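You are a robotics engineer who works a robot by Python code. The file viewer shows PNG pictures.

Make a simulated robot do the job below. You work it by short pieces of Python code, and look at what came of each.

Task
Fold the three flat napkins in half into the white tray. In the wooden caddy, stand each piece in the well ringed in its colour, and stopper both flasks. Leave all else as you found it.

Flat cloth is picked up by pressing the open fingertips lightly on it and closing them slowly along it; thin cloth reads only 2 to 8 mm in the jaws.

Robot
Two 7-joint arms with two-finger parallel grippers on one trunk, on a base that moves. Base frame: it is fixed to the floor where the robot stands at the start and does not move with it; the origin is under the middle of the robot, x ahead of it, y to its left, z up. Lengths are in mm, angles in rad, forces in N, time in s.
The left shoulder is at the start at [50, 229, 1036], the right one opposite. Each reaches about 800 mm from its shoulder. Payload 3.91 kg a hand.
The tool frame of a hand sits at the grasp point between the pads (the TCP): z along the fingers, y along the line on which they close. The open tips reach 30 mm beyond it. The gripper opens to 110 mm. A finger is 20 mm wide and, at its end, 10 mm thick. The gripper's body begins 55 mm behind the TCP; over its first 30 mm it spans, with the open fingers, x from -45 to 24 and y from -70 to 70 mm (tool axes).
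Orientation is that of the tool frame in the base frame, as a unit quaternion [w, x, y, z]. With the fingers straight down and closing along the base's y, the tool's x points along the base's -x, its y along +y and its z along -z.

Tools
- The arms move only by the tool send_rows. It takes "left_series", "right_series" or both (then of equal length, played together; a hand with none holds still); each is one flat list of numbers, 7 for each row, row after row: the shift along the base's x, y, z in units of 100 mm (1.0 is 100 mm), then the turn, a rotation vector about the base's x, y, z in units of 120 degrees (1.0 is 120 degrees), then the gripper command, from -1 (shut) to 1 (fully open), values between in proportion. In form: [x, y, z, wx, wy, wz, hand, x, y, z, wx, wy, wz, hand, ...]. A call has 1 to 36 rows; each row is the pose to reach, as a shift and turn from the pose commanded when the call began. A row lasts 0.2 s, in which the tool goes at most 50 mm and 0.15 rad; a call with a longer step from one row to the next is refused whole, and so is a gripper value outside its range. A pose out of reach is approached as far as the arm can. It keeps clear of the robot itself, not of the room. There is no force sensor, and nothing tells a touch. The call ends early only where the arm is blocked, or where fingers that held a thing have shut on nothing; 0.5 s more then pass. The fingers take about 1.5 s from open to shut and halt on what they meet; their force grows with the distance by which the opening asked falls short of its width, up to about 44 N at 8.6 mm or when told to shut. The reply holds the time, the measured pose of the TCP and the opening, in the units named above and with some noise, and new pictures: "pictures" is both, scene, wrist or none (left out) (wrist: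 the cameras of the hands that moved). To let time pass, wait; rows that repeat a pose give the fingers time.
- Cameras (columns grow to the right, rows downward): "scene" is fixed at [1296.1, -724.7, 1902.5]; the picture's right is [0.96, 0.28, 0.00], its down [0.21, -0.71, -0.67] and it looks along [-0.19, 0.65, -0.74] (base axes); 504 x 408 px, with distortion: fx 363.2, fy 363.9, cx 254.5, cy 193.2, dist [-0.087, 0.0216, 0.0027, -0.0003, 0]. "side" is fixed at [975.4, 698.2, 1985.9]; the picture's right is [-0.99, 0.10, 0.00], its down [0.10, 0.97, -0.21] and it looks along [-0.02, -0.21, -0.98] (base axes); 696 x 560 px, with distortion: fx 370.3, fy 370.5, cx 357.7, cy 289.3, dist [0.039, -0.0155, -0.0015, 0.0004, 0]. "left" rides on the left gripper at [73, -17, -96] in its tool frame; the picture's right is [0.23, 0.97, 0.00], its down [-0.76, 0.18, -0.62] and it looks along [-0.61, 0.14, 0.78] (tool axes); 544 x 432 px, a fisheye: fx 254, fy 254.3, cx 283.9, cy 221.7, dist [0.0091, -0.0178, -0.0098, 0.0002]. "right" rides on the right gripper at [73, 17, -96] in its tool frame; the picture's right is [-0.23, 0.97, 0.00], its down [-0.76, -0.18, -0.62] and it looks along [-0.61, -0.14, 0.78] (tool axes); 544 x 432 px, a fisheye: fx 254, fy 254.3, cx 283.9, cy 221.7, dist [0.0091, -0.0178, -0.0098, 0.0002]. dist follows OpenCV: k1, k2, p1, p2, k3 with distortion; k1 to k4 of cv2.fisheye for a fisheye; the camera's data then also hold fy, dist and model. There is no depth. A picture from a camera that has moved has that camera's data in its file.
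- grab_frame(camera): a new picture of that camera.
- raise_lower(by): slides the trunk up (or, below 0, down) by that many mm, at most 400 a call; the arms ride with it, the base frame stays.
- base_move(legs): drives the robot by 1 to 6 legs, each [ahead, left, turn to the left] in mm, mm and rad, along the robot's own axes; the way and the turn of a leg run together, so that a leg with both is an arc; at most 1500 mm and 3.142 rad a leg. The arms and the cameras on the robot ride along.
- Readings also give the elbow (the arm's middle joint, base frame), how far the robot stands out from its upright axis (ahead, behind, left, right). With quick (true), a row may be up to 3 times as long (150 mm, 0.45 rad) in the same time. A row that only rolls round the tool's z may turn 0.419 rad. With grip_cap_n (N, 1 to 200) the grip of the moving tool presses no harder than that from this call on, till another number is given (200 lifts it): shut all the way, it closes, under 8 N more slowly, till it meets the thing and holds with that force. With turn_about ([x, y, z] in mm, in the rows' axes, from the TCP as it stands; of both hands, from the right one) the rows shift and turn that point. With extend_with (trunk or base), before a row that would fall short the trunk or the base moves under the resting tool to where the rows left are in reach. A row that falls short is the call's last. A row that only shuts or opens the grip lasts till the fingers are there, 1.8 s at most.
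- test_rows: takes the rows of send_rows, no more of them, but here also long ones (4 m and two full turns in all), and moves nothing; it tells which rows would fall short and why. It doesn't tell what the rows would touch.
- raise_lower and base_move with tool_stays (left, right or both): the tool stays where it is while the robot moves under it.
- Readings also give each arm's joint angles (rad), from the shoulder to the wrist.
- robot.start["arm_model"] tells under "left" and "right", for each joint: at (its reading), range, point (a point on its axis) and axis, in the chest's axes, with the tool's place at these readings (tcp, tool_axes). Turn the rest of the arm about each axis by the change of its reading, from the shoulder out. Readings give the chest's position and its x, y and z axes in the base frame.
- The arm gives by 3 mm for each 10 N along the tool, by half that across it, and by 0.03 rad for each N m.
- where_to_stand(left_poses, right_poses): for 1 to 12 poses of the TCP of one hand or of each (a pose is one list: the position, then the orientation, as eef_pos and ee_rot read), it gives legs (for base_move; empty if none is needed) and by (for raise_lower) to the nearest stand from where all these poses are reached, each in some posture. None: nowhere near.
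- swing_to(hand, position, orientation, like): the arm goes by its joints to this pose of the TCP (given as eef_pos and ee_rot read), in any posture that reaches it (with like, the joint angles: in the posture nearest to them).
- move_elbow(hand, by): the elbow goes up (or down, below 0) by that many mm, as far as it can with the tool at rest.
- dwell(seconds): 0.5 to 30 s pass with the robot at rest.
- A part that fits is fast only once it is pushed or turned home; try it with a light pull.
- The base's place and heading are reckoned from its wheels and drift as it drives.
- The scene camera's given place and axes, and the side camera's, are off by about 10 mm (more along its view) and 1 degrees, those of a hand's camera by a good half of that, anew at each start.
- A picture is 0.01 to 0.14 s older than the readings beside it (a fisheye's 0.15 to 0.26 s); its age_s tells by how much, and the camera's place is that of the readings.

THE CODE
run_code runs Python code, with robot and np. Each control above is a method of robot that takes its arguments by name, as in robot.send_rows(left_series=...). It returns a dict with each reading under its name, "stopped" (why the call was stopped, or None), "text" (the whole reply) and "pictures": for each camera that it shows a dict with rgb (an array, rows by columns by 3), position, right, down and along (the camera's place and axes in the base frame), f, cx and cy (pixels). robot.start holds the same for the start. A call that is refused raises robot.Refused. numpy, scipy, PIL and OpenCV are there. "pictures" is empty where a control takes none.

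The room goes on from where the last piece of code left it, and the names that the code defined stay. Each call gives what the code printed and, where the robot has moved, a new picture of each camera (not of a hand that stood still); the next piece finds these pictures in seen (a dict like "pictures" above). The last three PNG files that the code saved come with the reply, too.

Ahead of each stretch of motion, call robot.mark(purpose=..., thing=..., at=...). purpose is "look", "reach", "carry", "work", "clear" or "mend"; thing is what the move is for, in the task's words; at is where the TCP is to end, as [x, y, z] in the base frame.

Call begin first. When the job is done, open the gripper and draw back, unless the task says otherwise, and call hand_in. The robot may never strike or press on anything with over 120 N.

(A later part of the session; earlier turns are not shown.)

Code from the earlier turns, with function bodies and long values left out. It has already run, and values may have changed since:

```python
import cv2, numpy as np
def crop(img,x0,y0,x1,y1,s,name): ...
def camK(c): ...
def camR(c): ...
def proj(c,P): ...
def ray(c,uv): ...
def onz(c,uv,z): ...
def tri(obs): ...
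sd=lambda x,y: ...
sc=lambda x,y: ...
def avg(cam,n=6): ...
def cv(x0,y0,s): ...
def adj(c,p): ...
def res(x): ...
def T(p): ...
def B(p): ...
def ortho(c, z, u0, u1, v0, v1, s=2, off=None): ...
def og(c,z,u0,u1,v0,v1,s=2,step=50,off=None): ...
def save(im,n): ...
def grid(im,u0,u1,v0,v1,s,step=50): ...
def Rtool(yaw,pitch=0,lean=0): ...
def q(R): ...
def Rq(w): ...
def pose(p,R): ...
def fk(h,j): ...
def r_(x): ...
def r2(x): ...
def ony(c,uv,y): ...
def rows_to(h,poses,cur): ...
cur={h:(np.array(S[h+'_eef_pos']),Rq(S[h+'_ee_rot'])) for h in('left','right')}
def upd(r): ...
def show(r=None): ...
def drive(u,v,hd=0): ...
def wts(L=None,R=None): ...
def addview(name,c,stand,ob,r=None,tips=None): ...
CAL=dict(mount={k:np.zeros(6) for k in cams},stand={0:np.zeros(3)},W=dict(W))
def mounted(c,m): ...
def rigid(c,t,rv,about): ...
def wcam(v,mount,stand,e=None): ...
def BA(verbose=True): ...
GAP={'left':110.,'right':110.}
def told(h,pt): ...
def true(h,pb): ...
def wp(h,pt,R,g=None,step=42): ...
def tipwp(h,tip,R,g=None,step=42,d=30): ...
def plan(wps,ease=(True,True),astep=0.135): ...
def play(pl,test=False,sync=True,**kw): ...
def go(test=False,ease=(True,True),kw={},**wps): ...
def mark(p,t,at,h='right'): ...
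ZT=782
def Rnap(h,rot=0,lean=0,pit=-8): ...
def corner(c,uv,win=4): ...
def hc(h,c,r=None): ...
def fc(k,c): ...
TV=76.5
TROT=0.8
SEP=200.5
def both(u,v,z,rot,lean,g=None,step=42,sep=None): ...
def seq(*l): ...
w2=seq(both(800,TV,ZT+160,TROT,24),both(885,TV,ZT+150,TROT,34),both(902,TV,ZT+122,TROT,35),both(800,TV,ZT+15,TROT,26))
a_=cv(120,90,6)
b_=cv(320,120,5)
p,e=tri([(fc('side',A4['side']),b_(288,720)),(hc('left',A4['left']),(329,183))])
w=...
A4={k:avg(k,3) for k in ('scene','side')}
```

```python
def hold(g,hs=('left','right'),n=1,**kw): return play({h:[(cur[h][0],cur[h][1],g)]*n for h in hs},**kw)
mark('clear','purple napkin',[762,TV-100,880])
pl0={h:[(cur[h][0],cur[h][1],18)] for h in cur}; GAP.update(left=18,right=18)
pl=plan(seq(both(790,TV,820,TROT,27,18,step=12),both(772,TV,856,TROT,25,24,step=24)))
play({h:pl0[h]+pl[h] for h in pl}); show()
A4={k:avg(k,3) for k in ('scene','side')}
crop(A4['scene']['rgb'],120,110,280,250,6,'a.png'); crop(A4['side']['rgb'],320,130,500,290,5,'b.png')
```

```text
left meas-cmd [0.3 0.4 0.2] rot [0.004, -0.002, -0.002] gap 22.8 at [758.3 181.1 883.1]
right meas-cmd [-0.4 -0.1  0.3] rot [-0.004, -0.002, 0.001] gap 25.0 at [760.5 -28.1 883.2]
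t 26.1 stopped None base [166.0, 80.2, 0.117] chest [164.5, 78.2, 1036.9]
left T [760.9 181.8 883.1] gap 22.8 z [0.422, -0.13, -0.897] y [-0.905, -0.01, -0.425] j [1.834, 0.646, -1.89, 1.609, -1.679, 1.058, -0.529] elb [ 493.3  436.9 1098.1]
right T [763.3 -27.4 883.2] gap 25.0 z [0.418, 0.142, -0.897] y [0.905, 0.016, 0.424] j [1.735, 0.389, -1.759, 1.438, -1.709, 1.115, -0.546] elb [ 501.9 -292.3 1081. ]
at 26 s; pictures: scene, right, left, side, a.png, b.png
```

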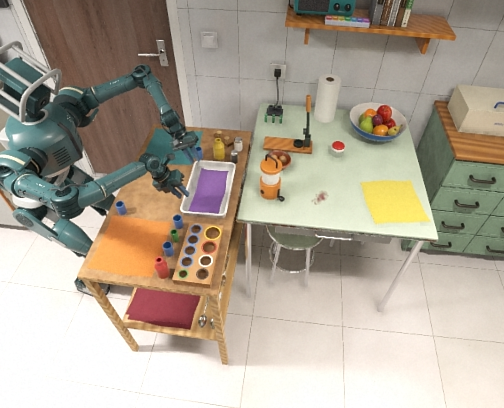

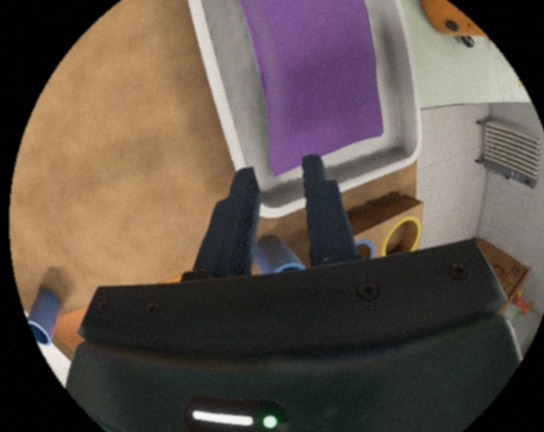

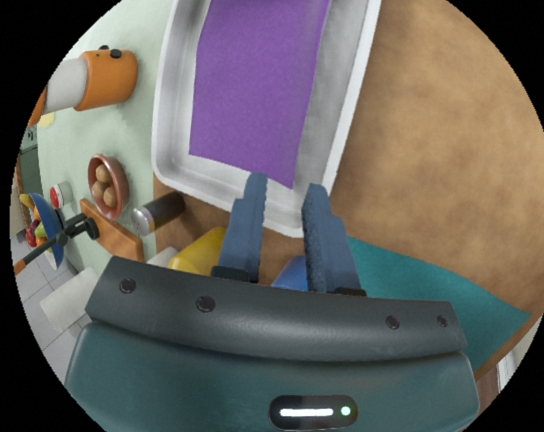

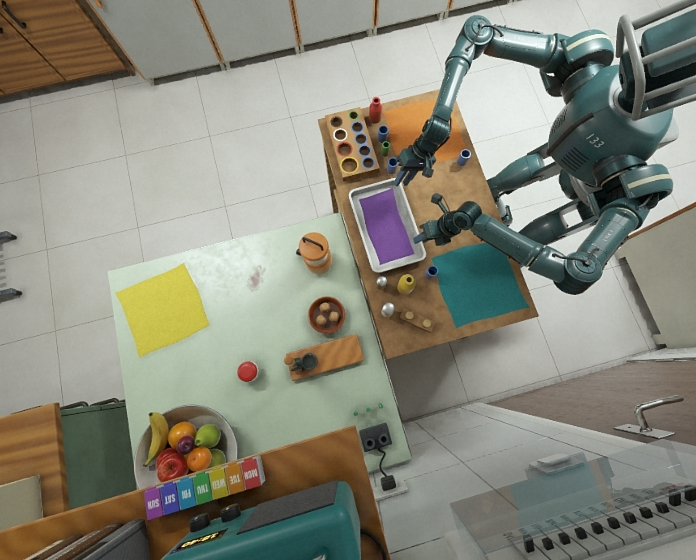

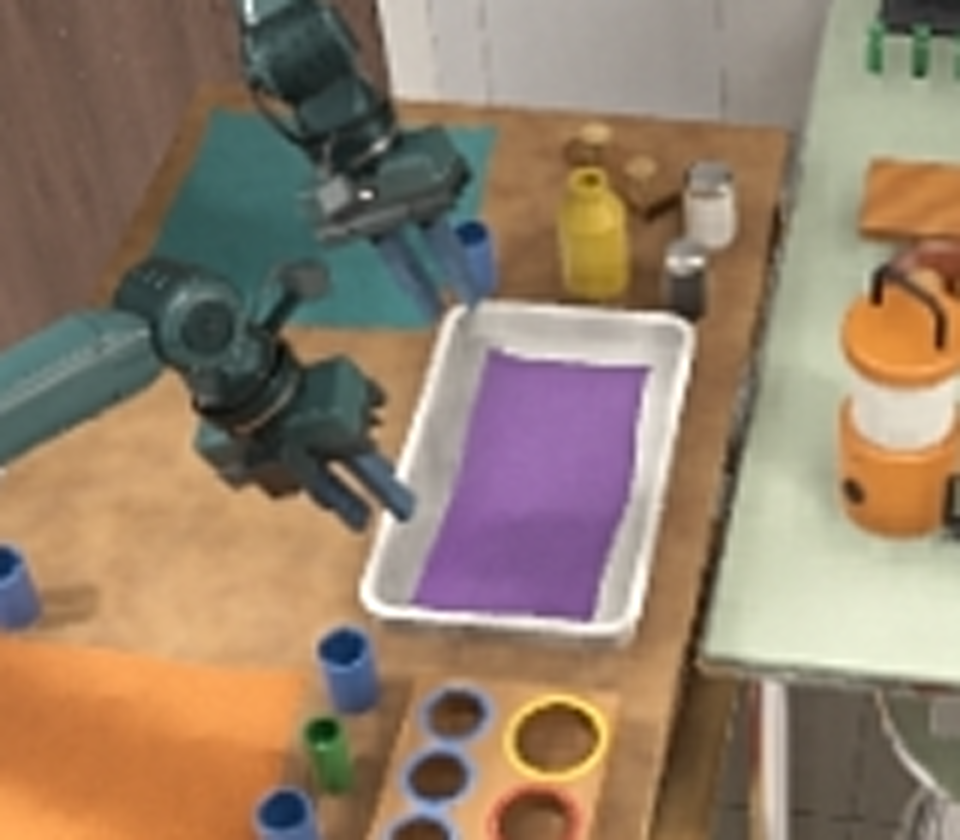

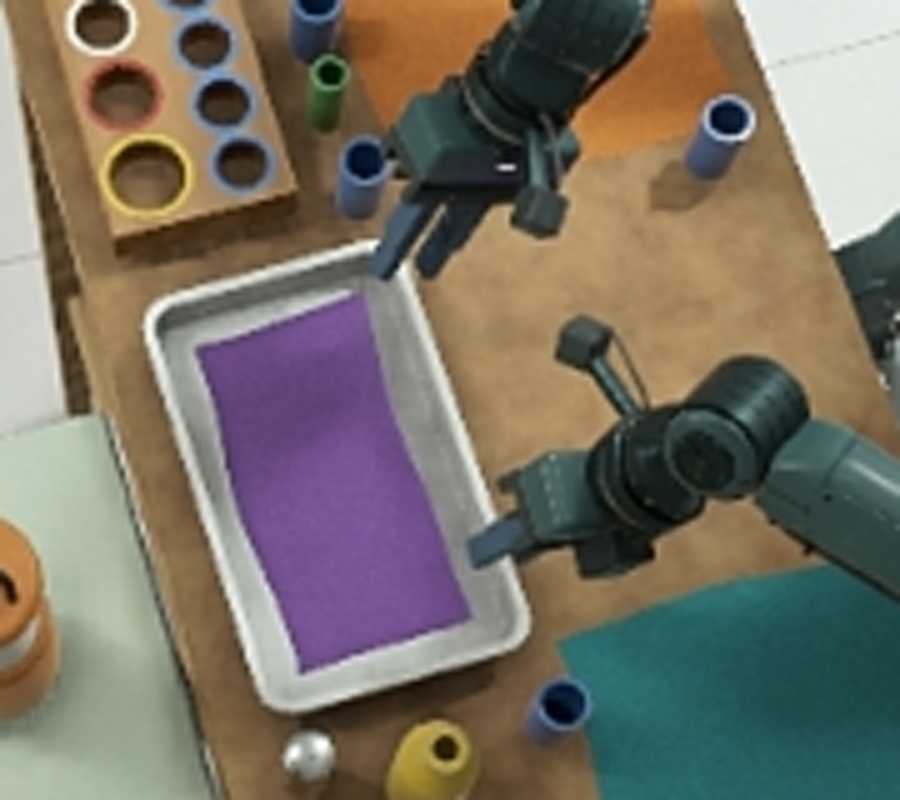

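```python
A4.update({k:avg(k,3) for k in ('left','right')})
z=789
save(np.hstack([og(hc('left',A4['left']),z,730,960,60,260,2.5,25),og(hc('right',A4['right']),z,730,960,-100,100,2.5,25)]),'a.png')
w=seq(both(700,TV+50,880,TROT,12,44),both(604.5,342,ZT+45,0.8,0,56))
if go(test=True,**w):
    mark('reach','teal napkin',[606,238,ZT+32]); go(**w); show()
    A5={k:avg(k,4) for k in ('left','right')}
    save(np.hstack([og(hc('left',A5['left']),ZT,460,760,310,510,2.5,25),og(hc('right',A5['right']),ZT,460,760,180,380,2.5,25)]),'b.png')
    for h,ns in (('left',['te_fl','te_nl']),('right',['te_fr','te_nr'])):
        c=hc(h,A5[h])
        for n in ns: print(h,n,T(onz(c,corner(A5[h],proj(c,CAL['W'][n])[0]),ZT))[0],T(CAL['W'][n]))
```

```text
9 rows: every row is in reach
left meas-cmd [-0.4 -0.  -0.5] rot [0.0, -0.002, 0.002] gap 56.4 at [602.6 446.4 856.2]
right meas-cmd [-0.8 -0.1 -0.1] rot [-0.0, 0.001, 0.003] gap 55.7 at [605.2 237.5 856.6]
t 28.5 stopped None base [166.0, 80.2, 0.117] chest [164.5, 78.1, 1036.5]
left T [605.  447.  856.2] gap 56.4 z [0.004, -0.139, -0.99] y [-1.0, -0.015, -0.002] j [1.873, 1.386, -1.89, 1.763, -1.393, 1.48, -1.155] elb [ 321.8  575.  1052.8]
right T [607.7 238.1 856.6] gap 55.7 z [-0.004, 0.139, -0.99] y [1.0, 0.017, -0.001] j [1.655, -0.342, -1.662, 0.991, -1.396, 1.382, -0.309] elb [ 504.4  -69.7 1059.1]
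left te_fl [724.8 475.6 782. ] [724.2 473.  781.6]
left te_nl [474.7 471.9 782. ] [475.8 469.4 781.8]
right te_fr [728.5 226.6 782. ] [731.3 226.3 781.3]
right te_nr [481.5 225.4 782. ] [481.3 222.1 781.4]
at 28 s; pictures: scene, right, left, side, a.png, b.png
```

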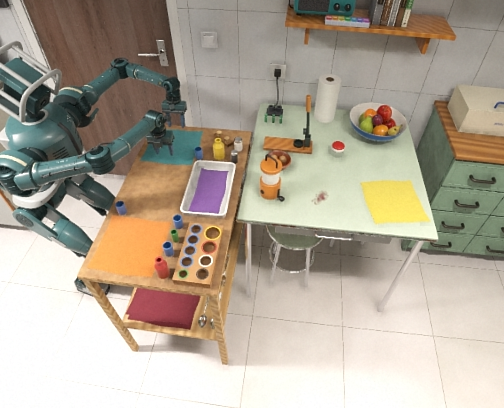

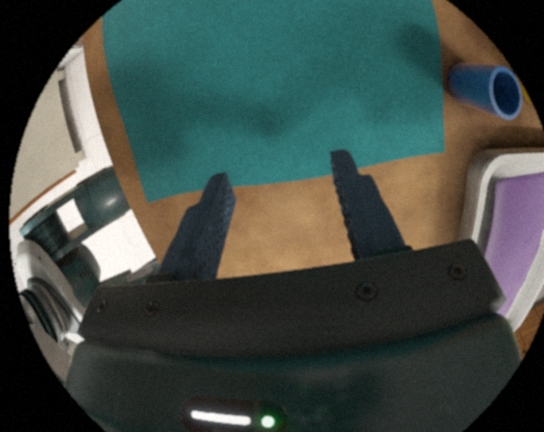

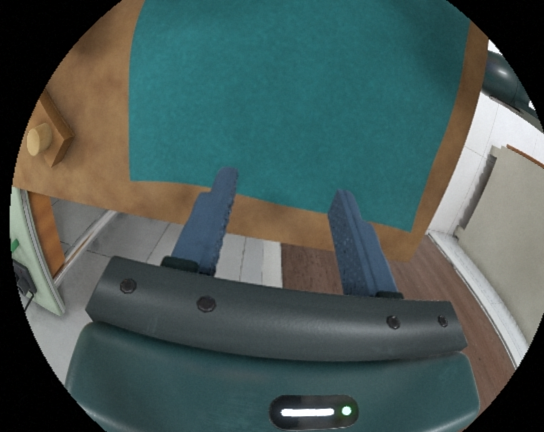

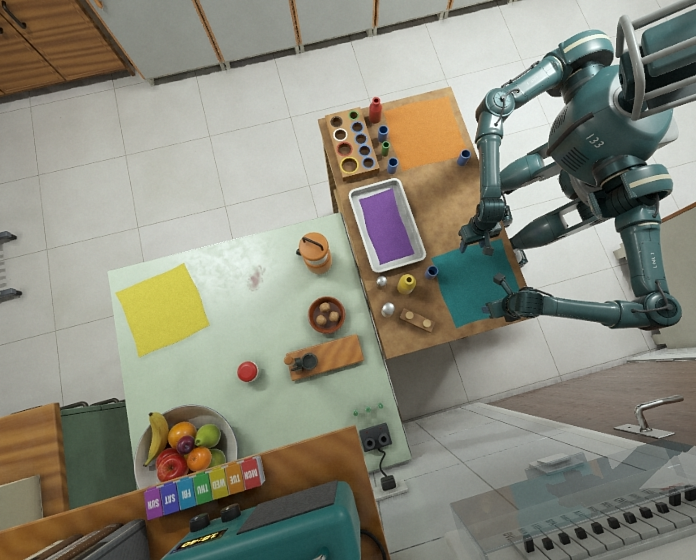

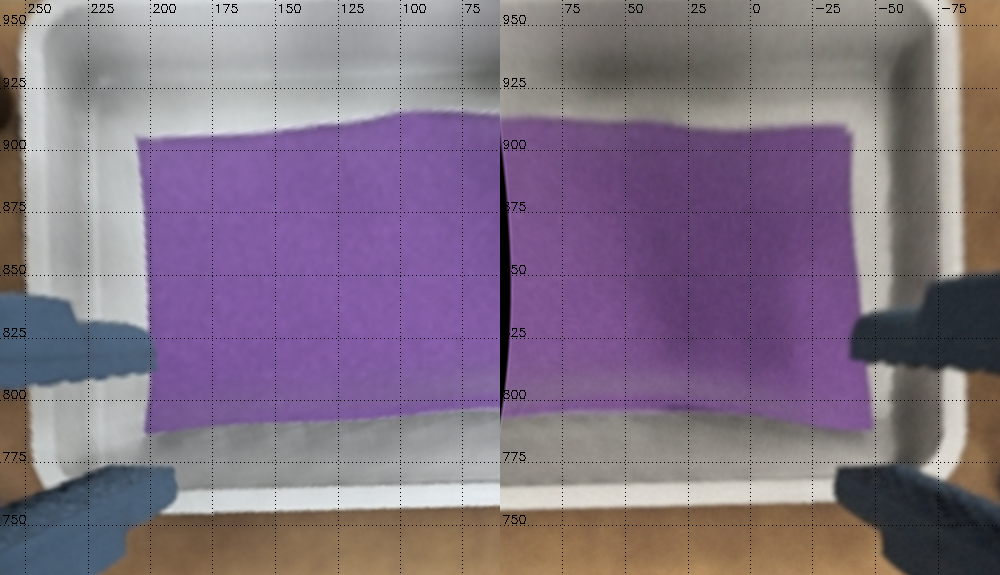

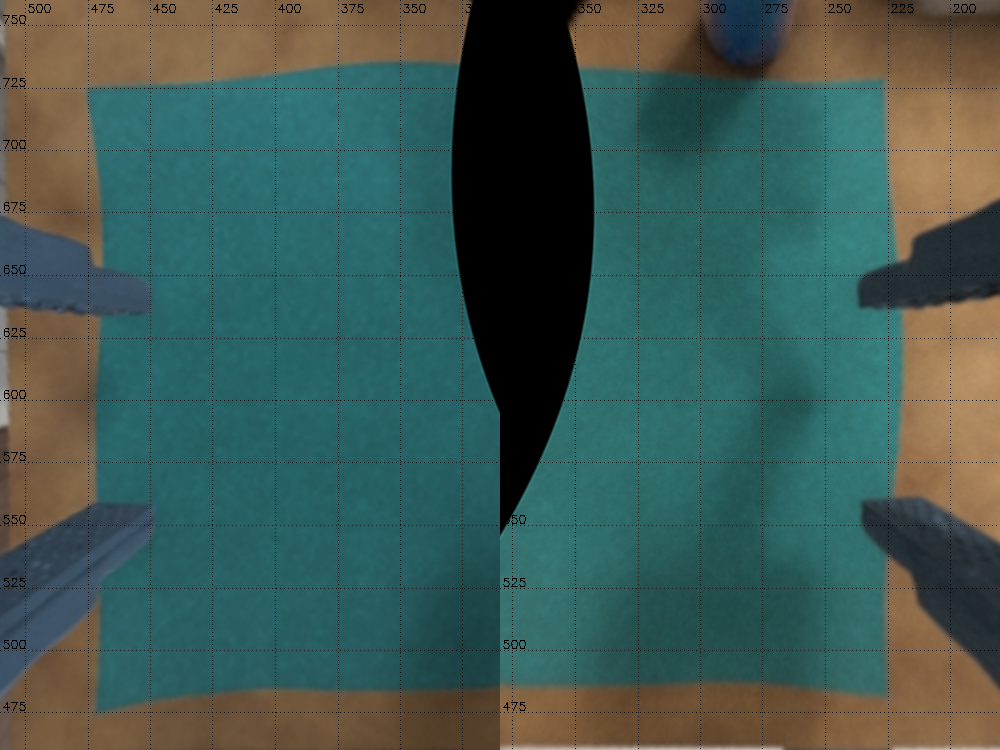

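```python
def touch(u,v,rot,zl=783.8,zr=782):
    a=both(u,v,ZT+11,rot,0,56,step=20); 
    b={'left':both(u,v,zl,rot,0,56,step=6)['left'],'right':both(u,v,zr,rot,0,56,step=6)['right']}
    r=go(**seq(a,b)); return {h:r[h+'_eef_pos'][2]-cur[h][0][2] for h in cur}
def pinch(d):
    dz={h:d[h]-2.1 for h in d}
    play({h:[(cur[h][0]+[0,0,dz[h]],cur[h][1],g) for g in (49,42,35,28,21,14,7,0)] for h in cur})
mark('reach','teal napkin',[606,242,ZT+30]); d=touch(604.2,346.5,0.7); print(d)
if min(d.values())>0.9:
    mark('work','teal napkin',[606,242,ZT+30]); pinch(d)
```

```text
left meas-cmd [ 0.1 -0.4  2.1] rot [0.003, 0.001, 0.003] gap 55.7 at [603.  450.5 815.6]
right meas-cmd [-0.9 -0.1  2.3] rot [0.003, -0.006, 0.006] gap 55.7 at [604.6 242.  814. ]
{'left': np.float64(2.091957937752909), 'right': np.float64(2.2919579377528407)}
left meas-cmd [ 0.2 -0.6  2. ] rot [0.002, -0.001, -0.001] gap 1.9 at [603.2 450.3 815.5]
right meas-cmd [-0.9  0.2  2.2] rot [0.008, 0.001, 0.005] gap 1.9 at [604.6 242.3 814.1]
at 34 s; pictures: scene, right, left, side
```

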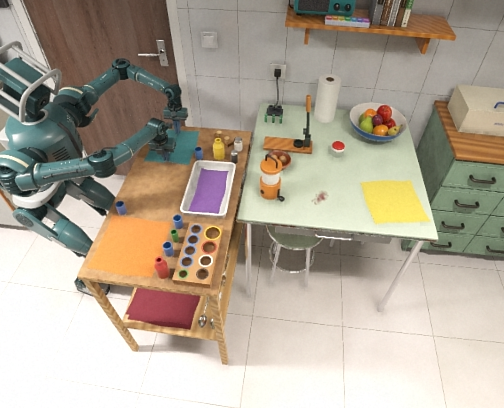

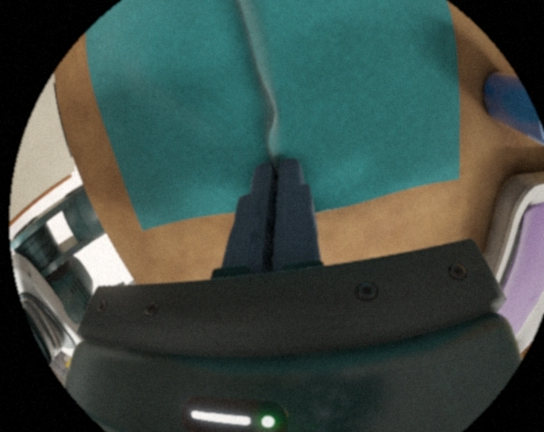

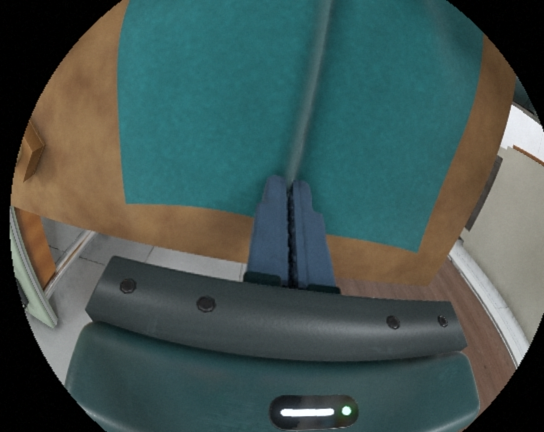

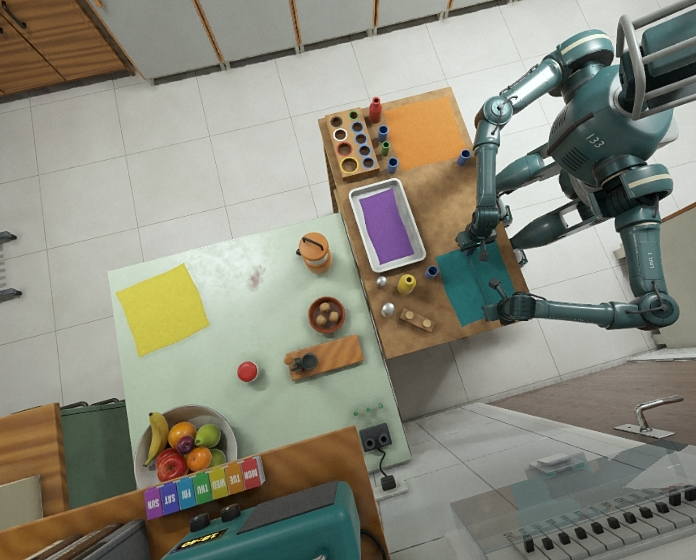

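```python
w=seq(both(604.2,346.5,ZT+125,0.7,0,0,step=25),both(608,315,ZT+162,0.7,2,step=28),both(660,125,ZT+165,TROT,8,step=38),both(735,TV,ZT+164,TROT,16,step=36),both(800,TV,ZT+160,TROT,24,step=34),both(885,TV,ZT+152,TROT,34,step=26),both(902,TV,ZT+126,TROT,35,step=14))
if go(test=True,**w):
    mark('carry','teal napkin',[885,TV-100,ZT+151]); go(**w); show()
    A4={k:avg(k,3) for k in ('scene','side')}
    crop(A4['scene']['rgb'],120,110,280,250,6,'a.png'); crop(A4['side']['rgb'],320,130,500,290,5,'b.png')
```

```text
23 rows: every row is in reach
left meas-cmd [-0.6 -1.  -0.6] rot [0.001, 0.001, -0.002] gap 1.9 at [882.9 179.7 931.7]
right meas-cmd [-0.7 -0.3 -0.4] rot [0.002, 0.003, 0.007] gap 1.9 at [885.7 -28.4 931.9]
t 38.9 stopped None base [166.0, 80.2, 0.117] chest [164.3, 78.0, 1036.6]
left T [885.6 180.6 931.7] gap 1.9 z [0.569, -0.132, -0.812] y [-0.82, -0.009, -0.573] j [1.78, 0.408, -1.815, 1.035, -1.613, 0.969, -0.867] elb [ 525.8  369.6 1092.2]
right T [888.5 -27.6 931.9] gap 1.9 z [0.563, 0.152, -0.812] y [0.82, 0.016, 0.571] j [1.674, 0.112, -1.611, 0.752, -1.705, 1.042, -0.979] elb [ 522.6 -208.7 1068. ]
at 39 s; pictures: scene, right, left, side, a.png, b.png
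```

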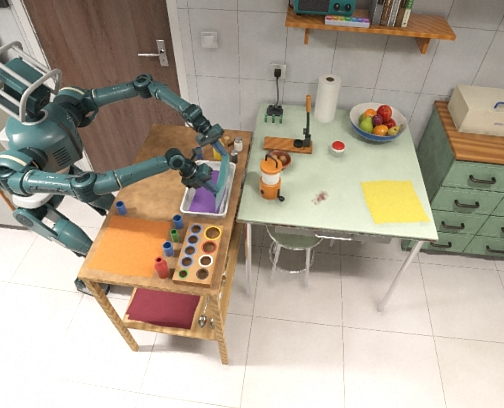

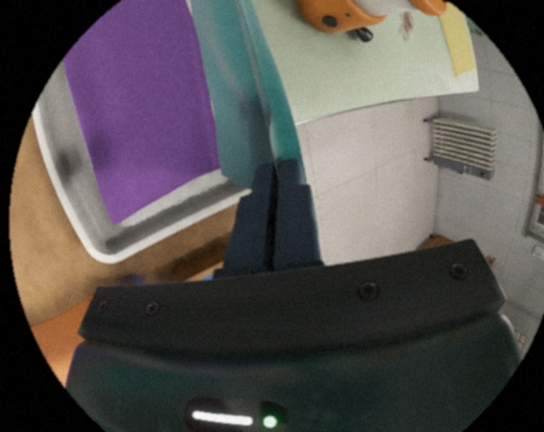

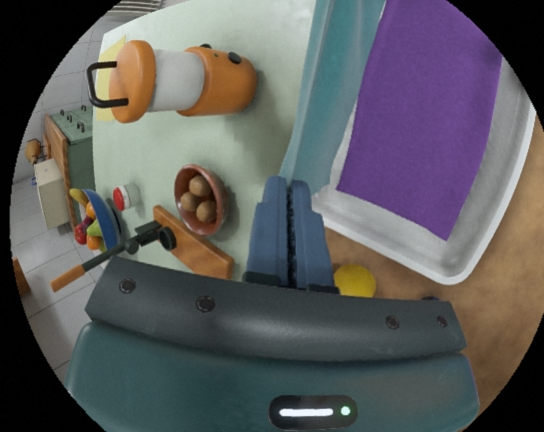

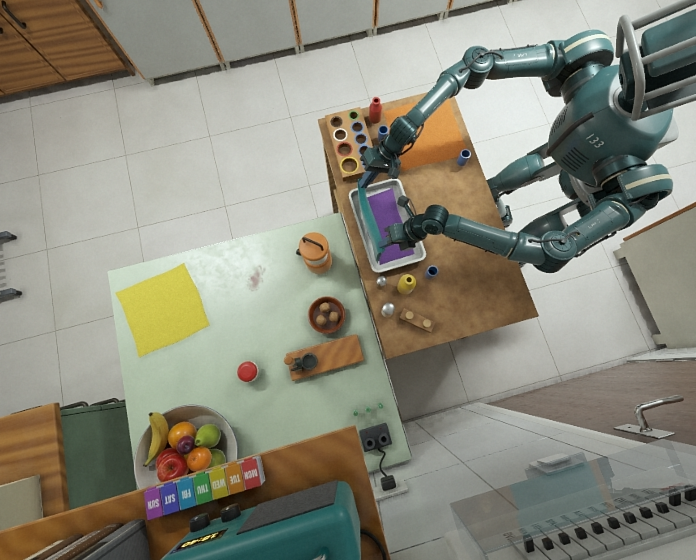

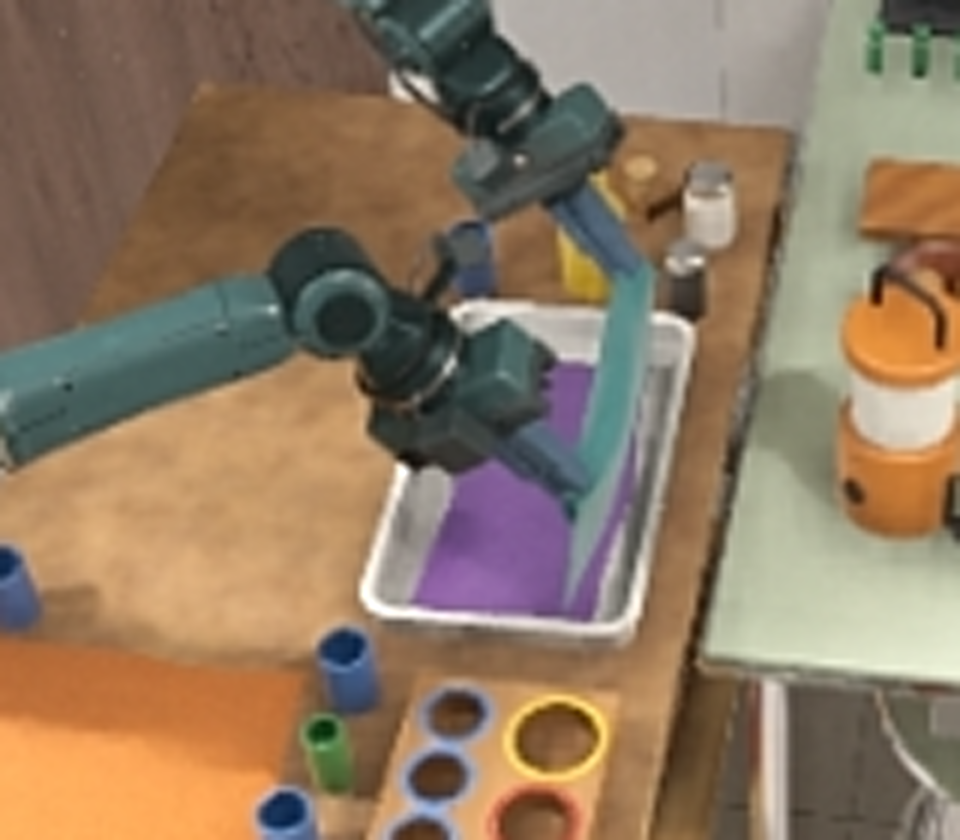

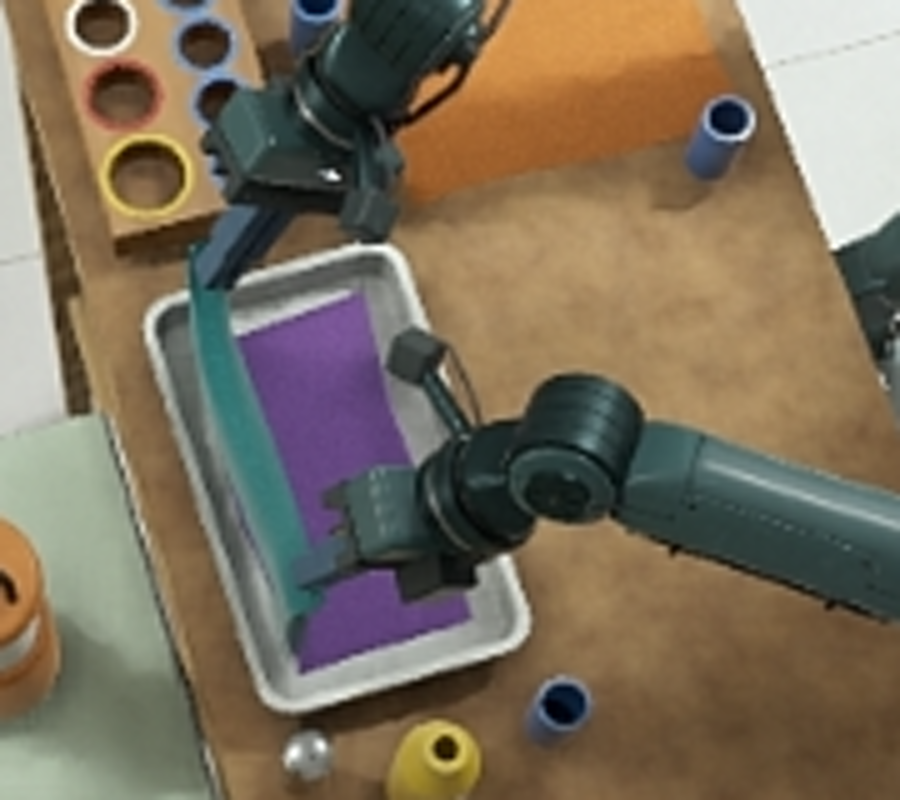

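```python
def lay(dz):
    return seq(both(899,TV,893+dz,TROT,35,step=10),both(883,TV,884+dz,TROT,35,step=12),both(815,TV,813+dz,TROT,29,step=17),both(802,TV,797+dz,TROT,27,step=10))
mark('work','teal napkin',[790,TV-100,828]); go(**lay(4)); show()
A4={k:avg(k,3) for k in ('scene','side')}
crop(A4['scene']['rgb'],120,110,280,250,6,'a.png'); crop(A4['side']['rgb'],320,130,500,290,5,'b.png')
```

```text
left meas-cmd [-0.1 -0.1 -0.7] rot [0.0, -0.005, -0.002] gap 1.9 at [787.  180.6 826.8]
right meas-cmd [-0.5  0.1 -0.2] rot [-0.0, 0.0, 0.001] gap 1.9 at [789.5 -28.  827.3]
t 42.2 stopped None base [166.0, 80.2, 0.117] chest [164.3, 78.2, 1036.1]
left T [789.6 181.4 826.8] gap 1.9 z [0.456, -0.134, -0.88] y [-0.889, -0.011, -0.458] j [1.731, 0.586, -1.948, 1.489, -1.759, 0.913, -0.534] elb [ 507.1  421.4 1072.1]
right T [792.3 -27.3 827.3] gap 1.9 z [0.447, 0.146, -0.883] y [0.891, 0.013, 0.454] j [1.597, 0.339, -1.747, 1.302, -1.817, 1.021, -0.593] elb [ 510.3 -277.5 1040. ]
at 42 s; pictures: scene, right, left, side, a.png, b.png
```

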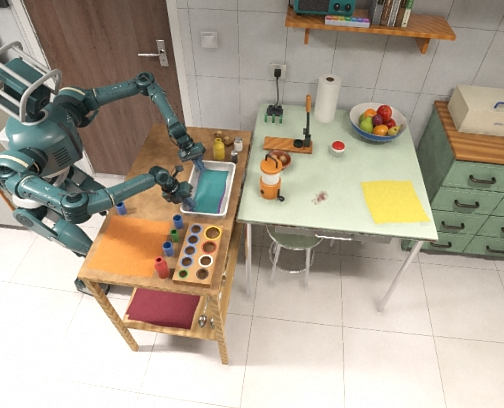

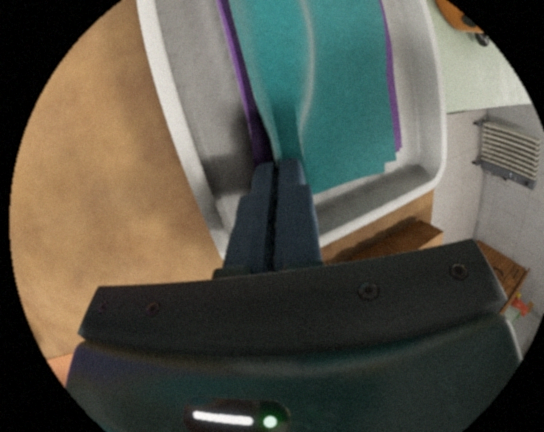

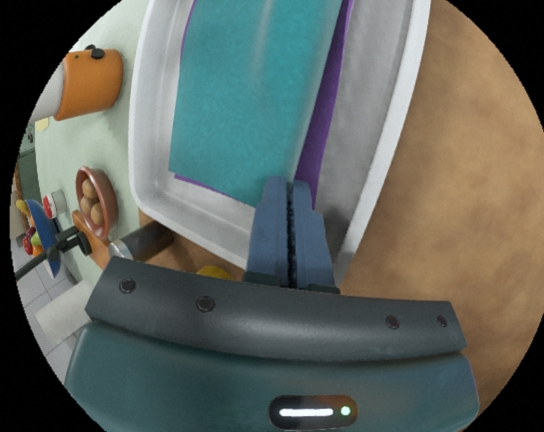

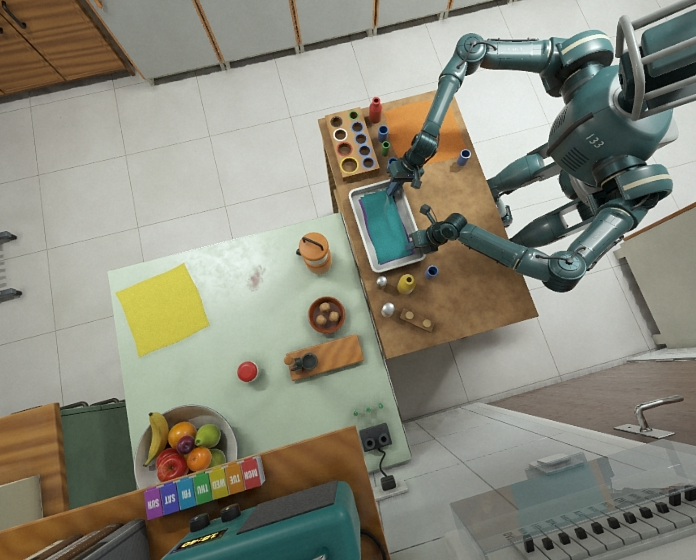

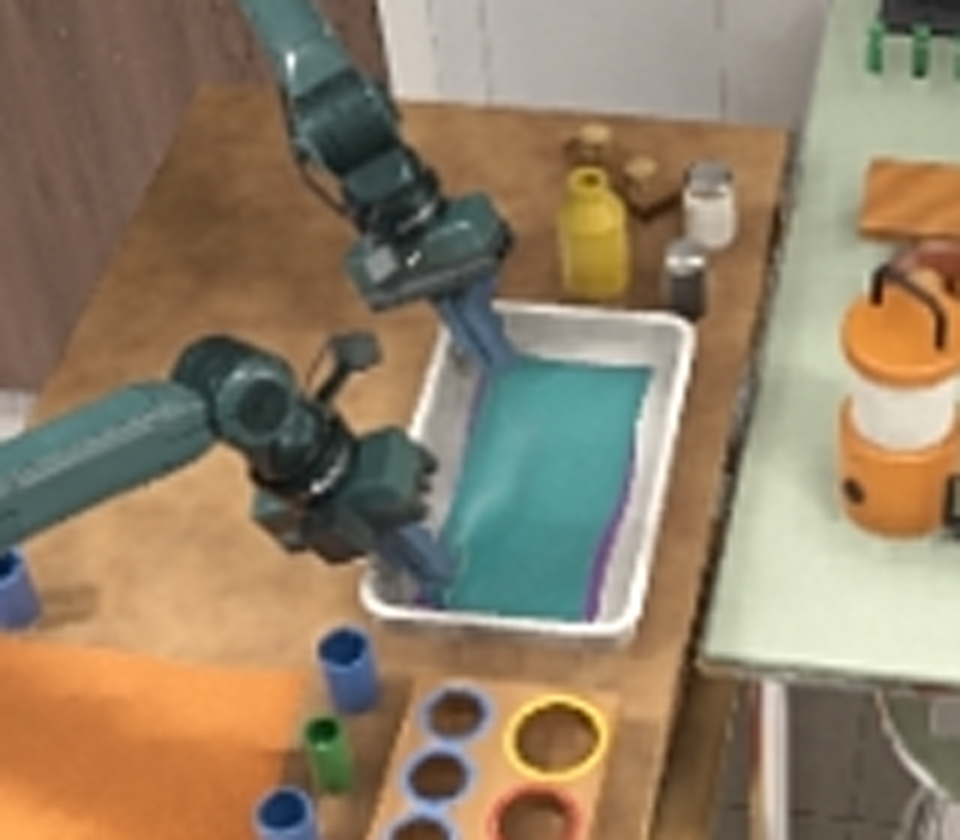

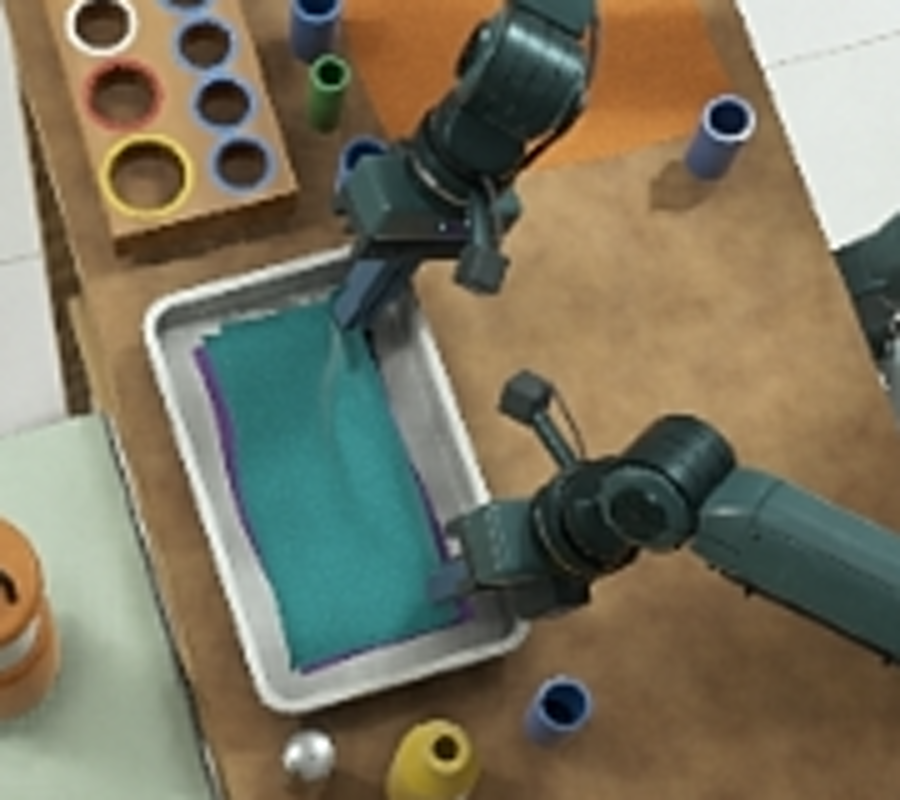

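```python
def letgo(dz):
    pl0={h:[(cur[h][0],cur[h][1],18)] for h in cur}; GAP.update(left=18,right=18)
    pl=plan(seq(both(790,TV,820+dz,TROT,27,18,step=12),both(772,TV,856+dz,TROT,25,24,step=24)))
    play({h:pl0[h]+pl[h] for h in pl})
mark('clear','teal napkin',[760,TV-100,887]); letgo(4)
A4={k:avg(k,3) for k in ('scene','side','left','right')}
z=793
save(np.hstack([og(hc('left',A4['left']),z,730,960,60,260,2.5,25),og(hc('right',A4['right']),z,730,960,-100,100,2.5,25)]),'a.png')
crop(A4['side']['rgb'],320,130,500,290,5,'b.png')
```

```text
left meas-cmd [-0.5  0.3 -0.2] rot [-0.001, -0.002, -0.003] gap 23.5 at [757.4 181.  886.7]
right meas-cmd [-0.5  0.5  0.5] rot [-0.003, 0.001, -0.003] gap 25.0 at [760.4 -27.6 887.4]
at 44 s; pictures: scene, right, left, side, a.png, b.png
```

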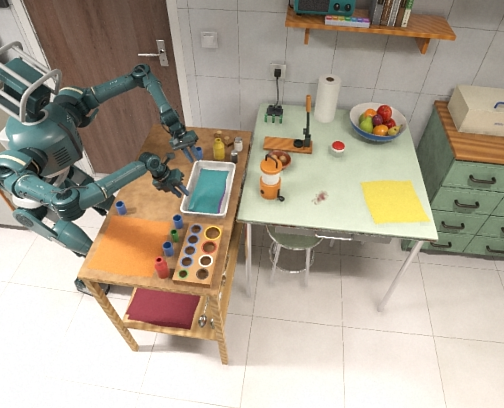

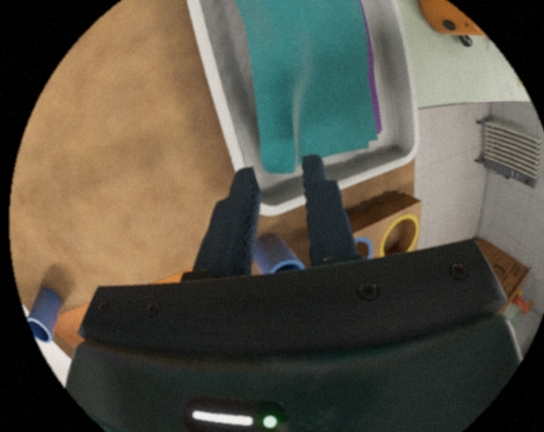

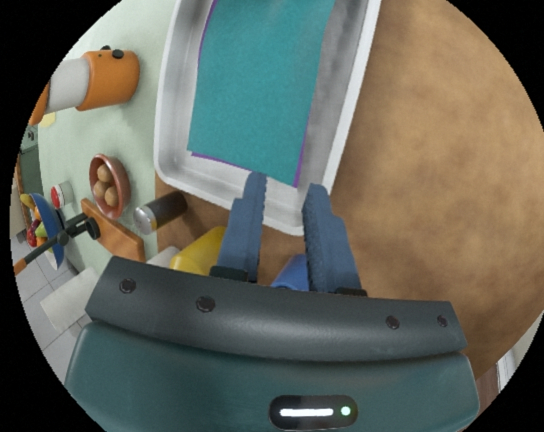

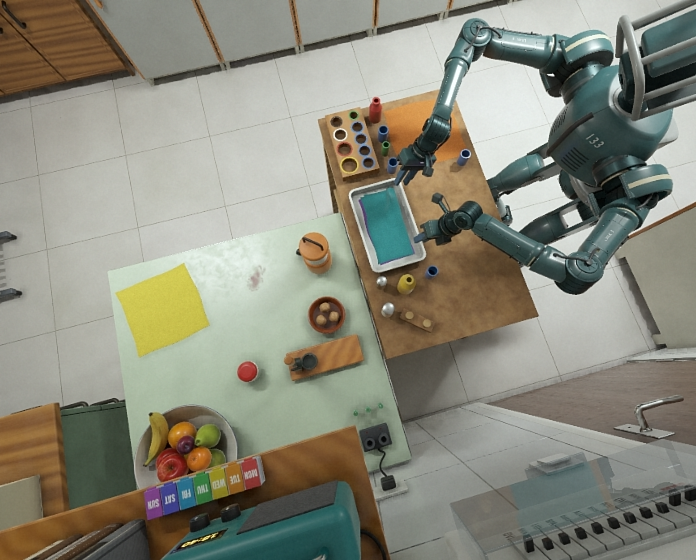

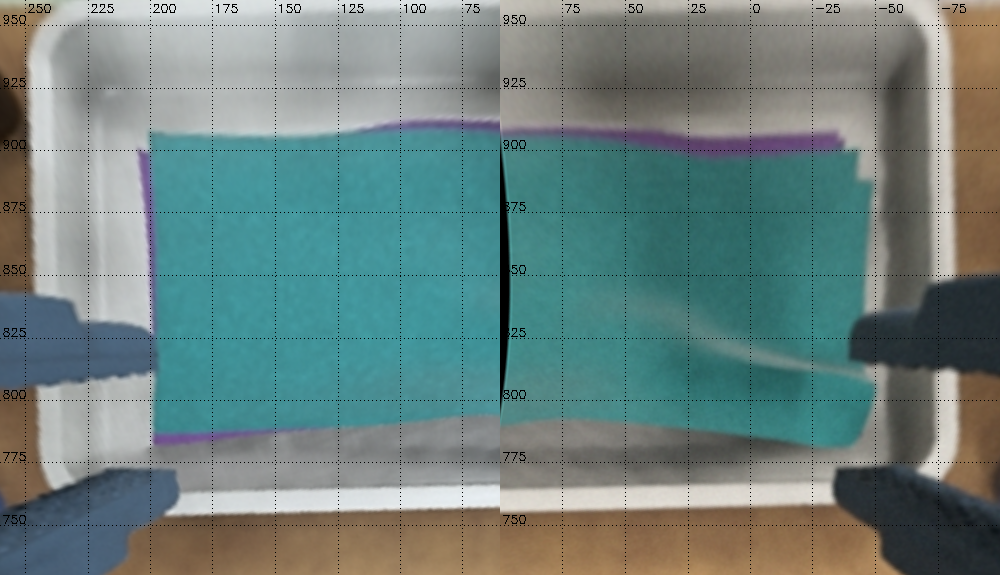

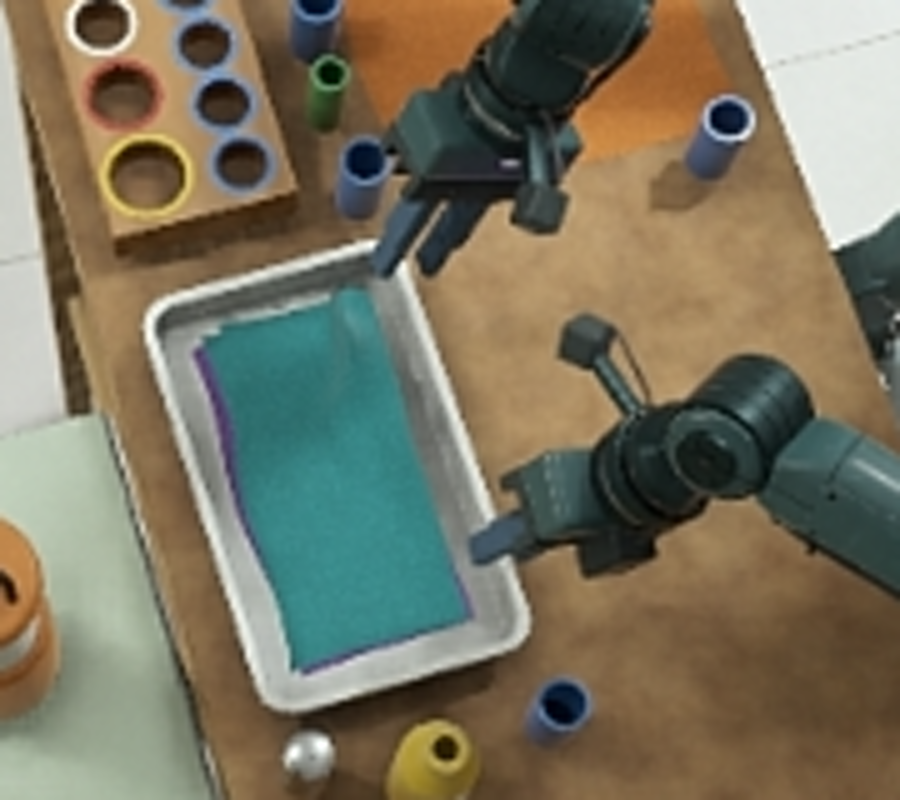

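```python
w=seq(both(705,TV-70,882,TROT,14,42),both(606,-231,ZT+45,0,0,56))
if go(test=True,**w):
    mark('reach','orange napkin',[606,-335,ZT+32]); go(**w); show()
    A6={k:avg(k,4) for k in ('left','right')}
    save(np.hstack([og(hc('left',A6['left']),ZT,460,760,-270,-70,2.5,25),og(hc('right',A6['right']),ZT,460,760,-390,-190,2.5,25)]),'b.png')
    for h,ns in (('left',['or_fl','or_nl']),('right',['or_fr','or_nr'])):
        c=hc(h,A6[h])
        for n in ns: print(h,n,T(onz(c,corner(A6[h],proj(c,CAL['W'][n])[0]),ZT))[0],T(CAL['W'][n]))
```

```text
10 rows: every row is in reach
left meas-cmd [-0.9 -0.4  0.1] rot [-0.001, 0.002, 0.002] gap 55.2 at [ 605.1 -127.   856.8]
right meas-cmd [-0.7 -0.2 -0.3] rot [0.005, 0.002, -0.0] gap 55.0 at [ 605.3 -335.7  856.4]
t 46.7 stopped None base [166.0, 80.2, 0.117] chest [164.3, 78.3, 1036.6]
left T [ 608.  -126.3  856.8] gap 55.2 z [-0.001, -0.14, -0.99] y [-1.0, -0.002, 0.002] j [1.737, -0.187, -1.768, 1.169, -1.297, 1.292, -0.211] elb [ 528.9  187.6 1083.1]
right T [ 608.3 -335.   856.4] gap 55.0 z [-0.002, 0.145, -0.99] y [1.0, -0.0, -0.002] j [1.686, 1.22, -1.691, 1.696, -1.401, 1.494, -1.145] elb [ 328.5 -470.1 1048.8]
left or_fl [ 730.9 -106.5  782. ] [ 731.  -106.4  781.8]
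left or_nl [ 480.5 -107.1  782. ] [ 480.6 -104.5  781.8]
right or_fr [ 731.2 -354.9  782. ] [ 729.8 -351.6  781.5]
right or_nr [ 482.7 -354.7  782. ] [ 483.6 -351.7  781.5]
at 47 s; pictures: scene, right, left, side, b.png
```

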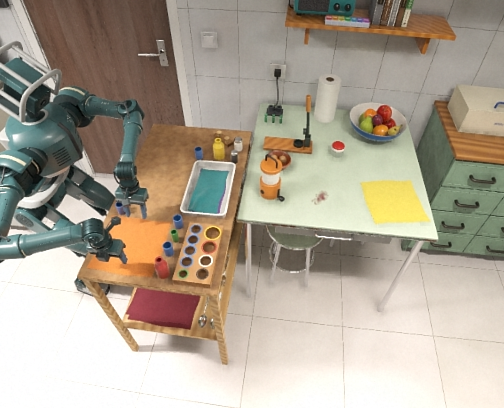

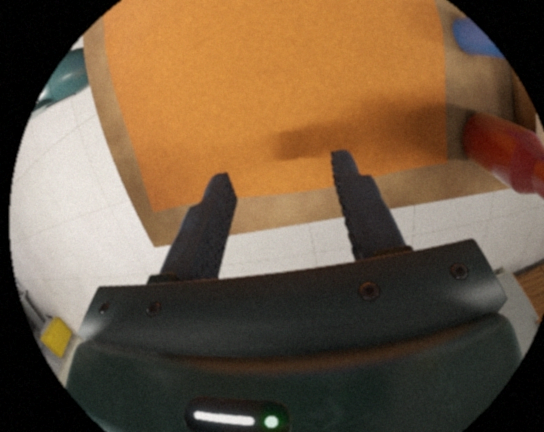

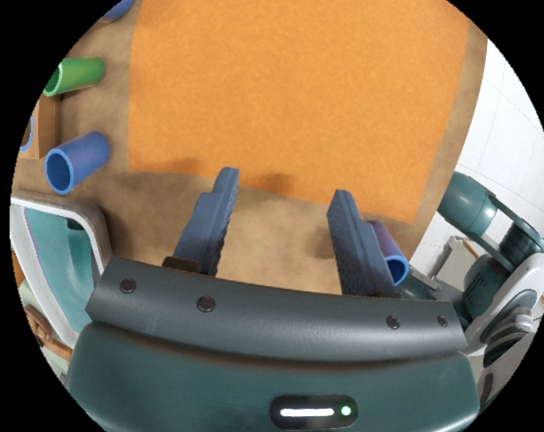

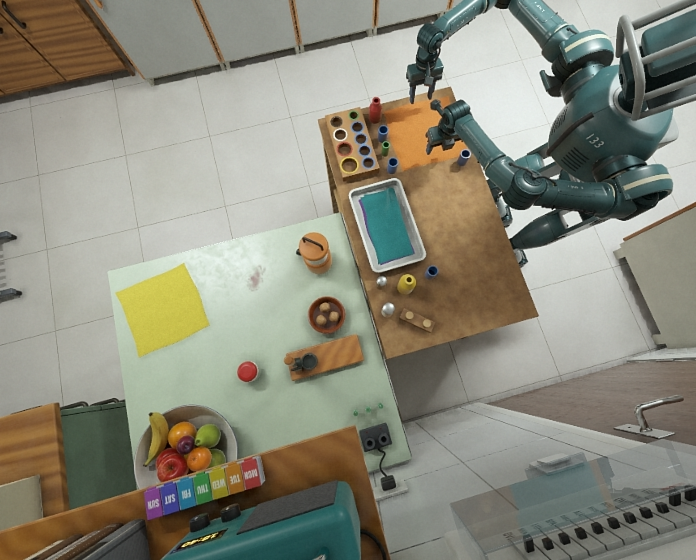

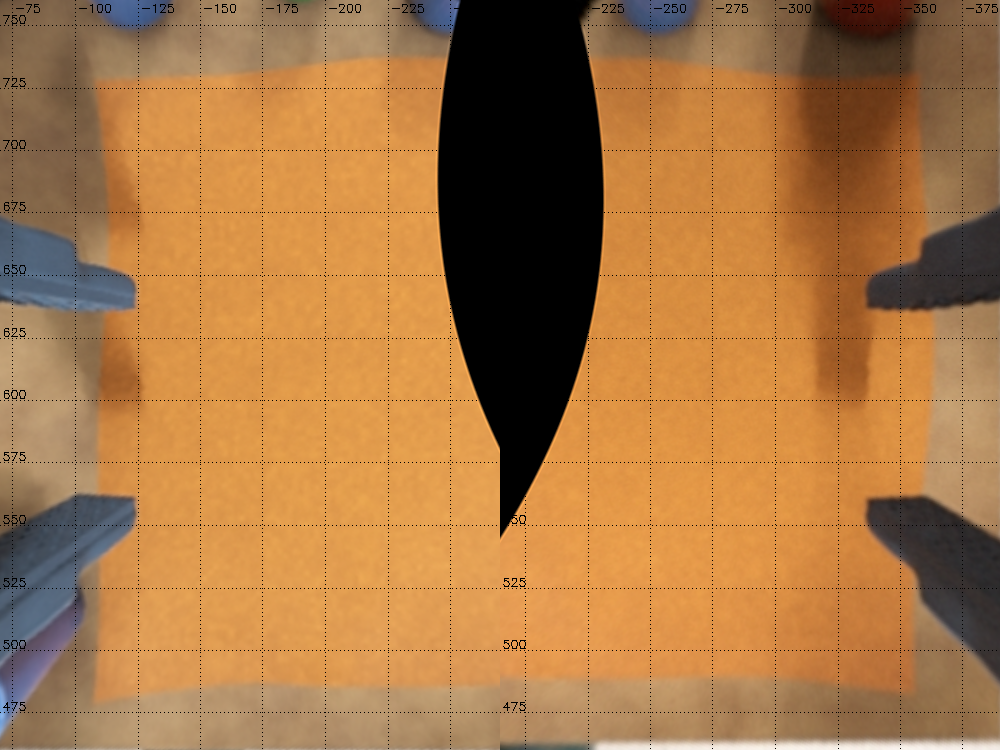

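```python
mark('reach','orange napkin',[608,-339,ZT+30]); d=touch(607.5,-235.5,0.3); print(d)
if min(d.values())>0.9:
    mark('work','orange napkin',[608,-339,ZT+30]); pinch(d)
```

```text
left meas-cmd [ 0.1 -0.2  2.3] rot [-0.003, -0.002, -0.004] gap 55.2 at [ 607.1 -131.2  815.8]
right meas-cmd [-0.6 -0.4  2.2] rot [0.002, -0.0, -0.004] gap 55.0 at [ 607.5 -340.4  813.9]
{'left': np.float64(2.2919579377528407), 'right': np.float64(2.191957937752818)}
left meas-cmd [-0.3 -0.5  2.1] rot [-0.001, -0.004, -0.002] gap 1.9 at [ 606.7 -131.6  815.8]
right meas-cmd [-0.3  0.   2. ] rot [-0.002, -0.005, 0.003] gap 1.9 at [ 607.7 -339.9  813.8]
at 51 s; pictures: scene, right, left, side
```

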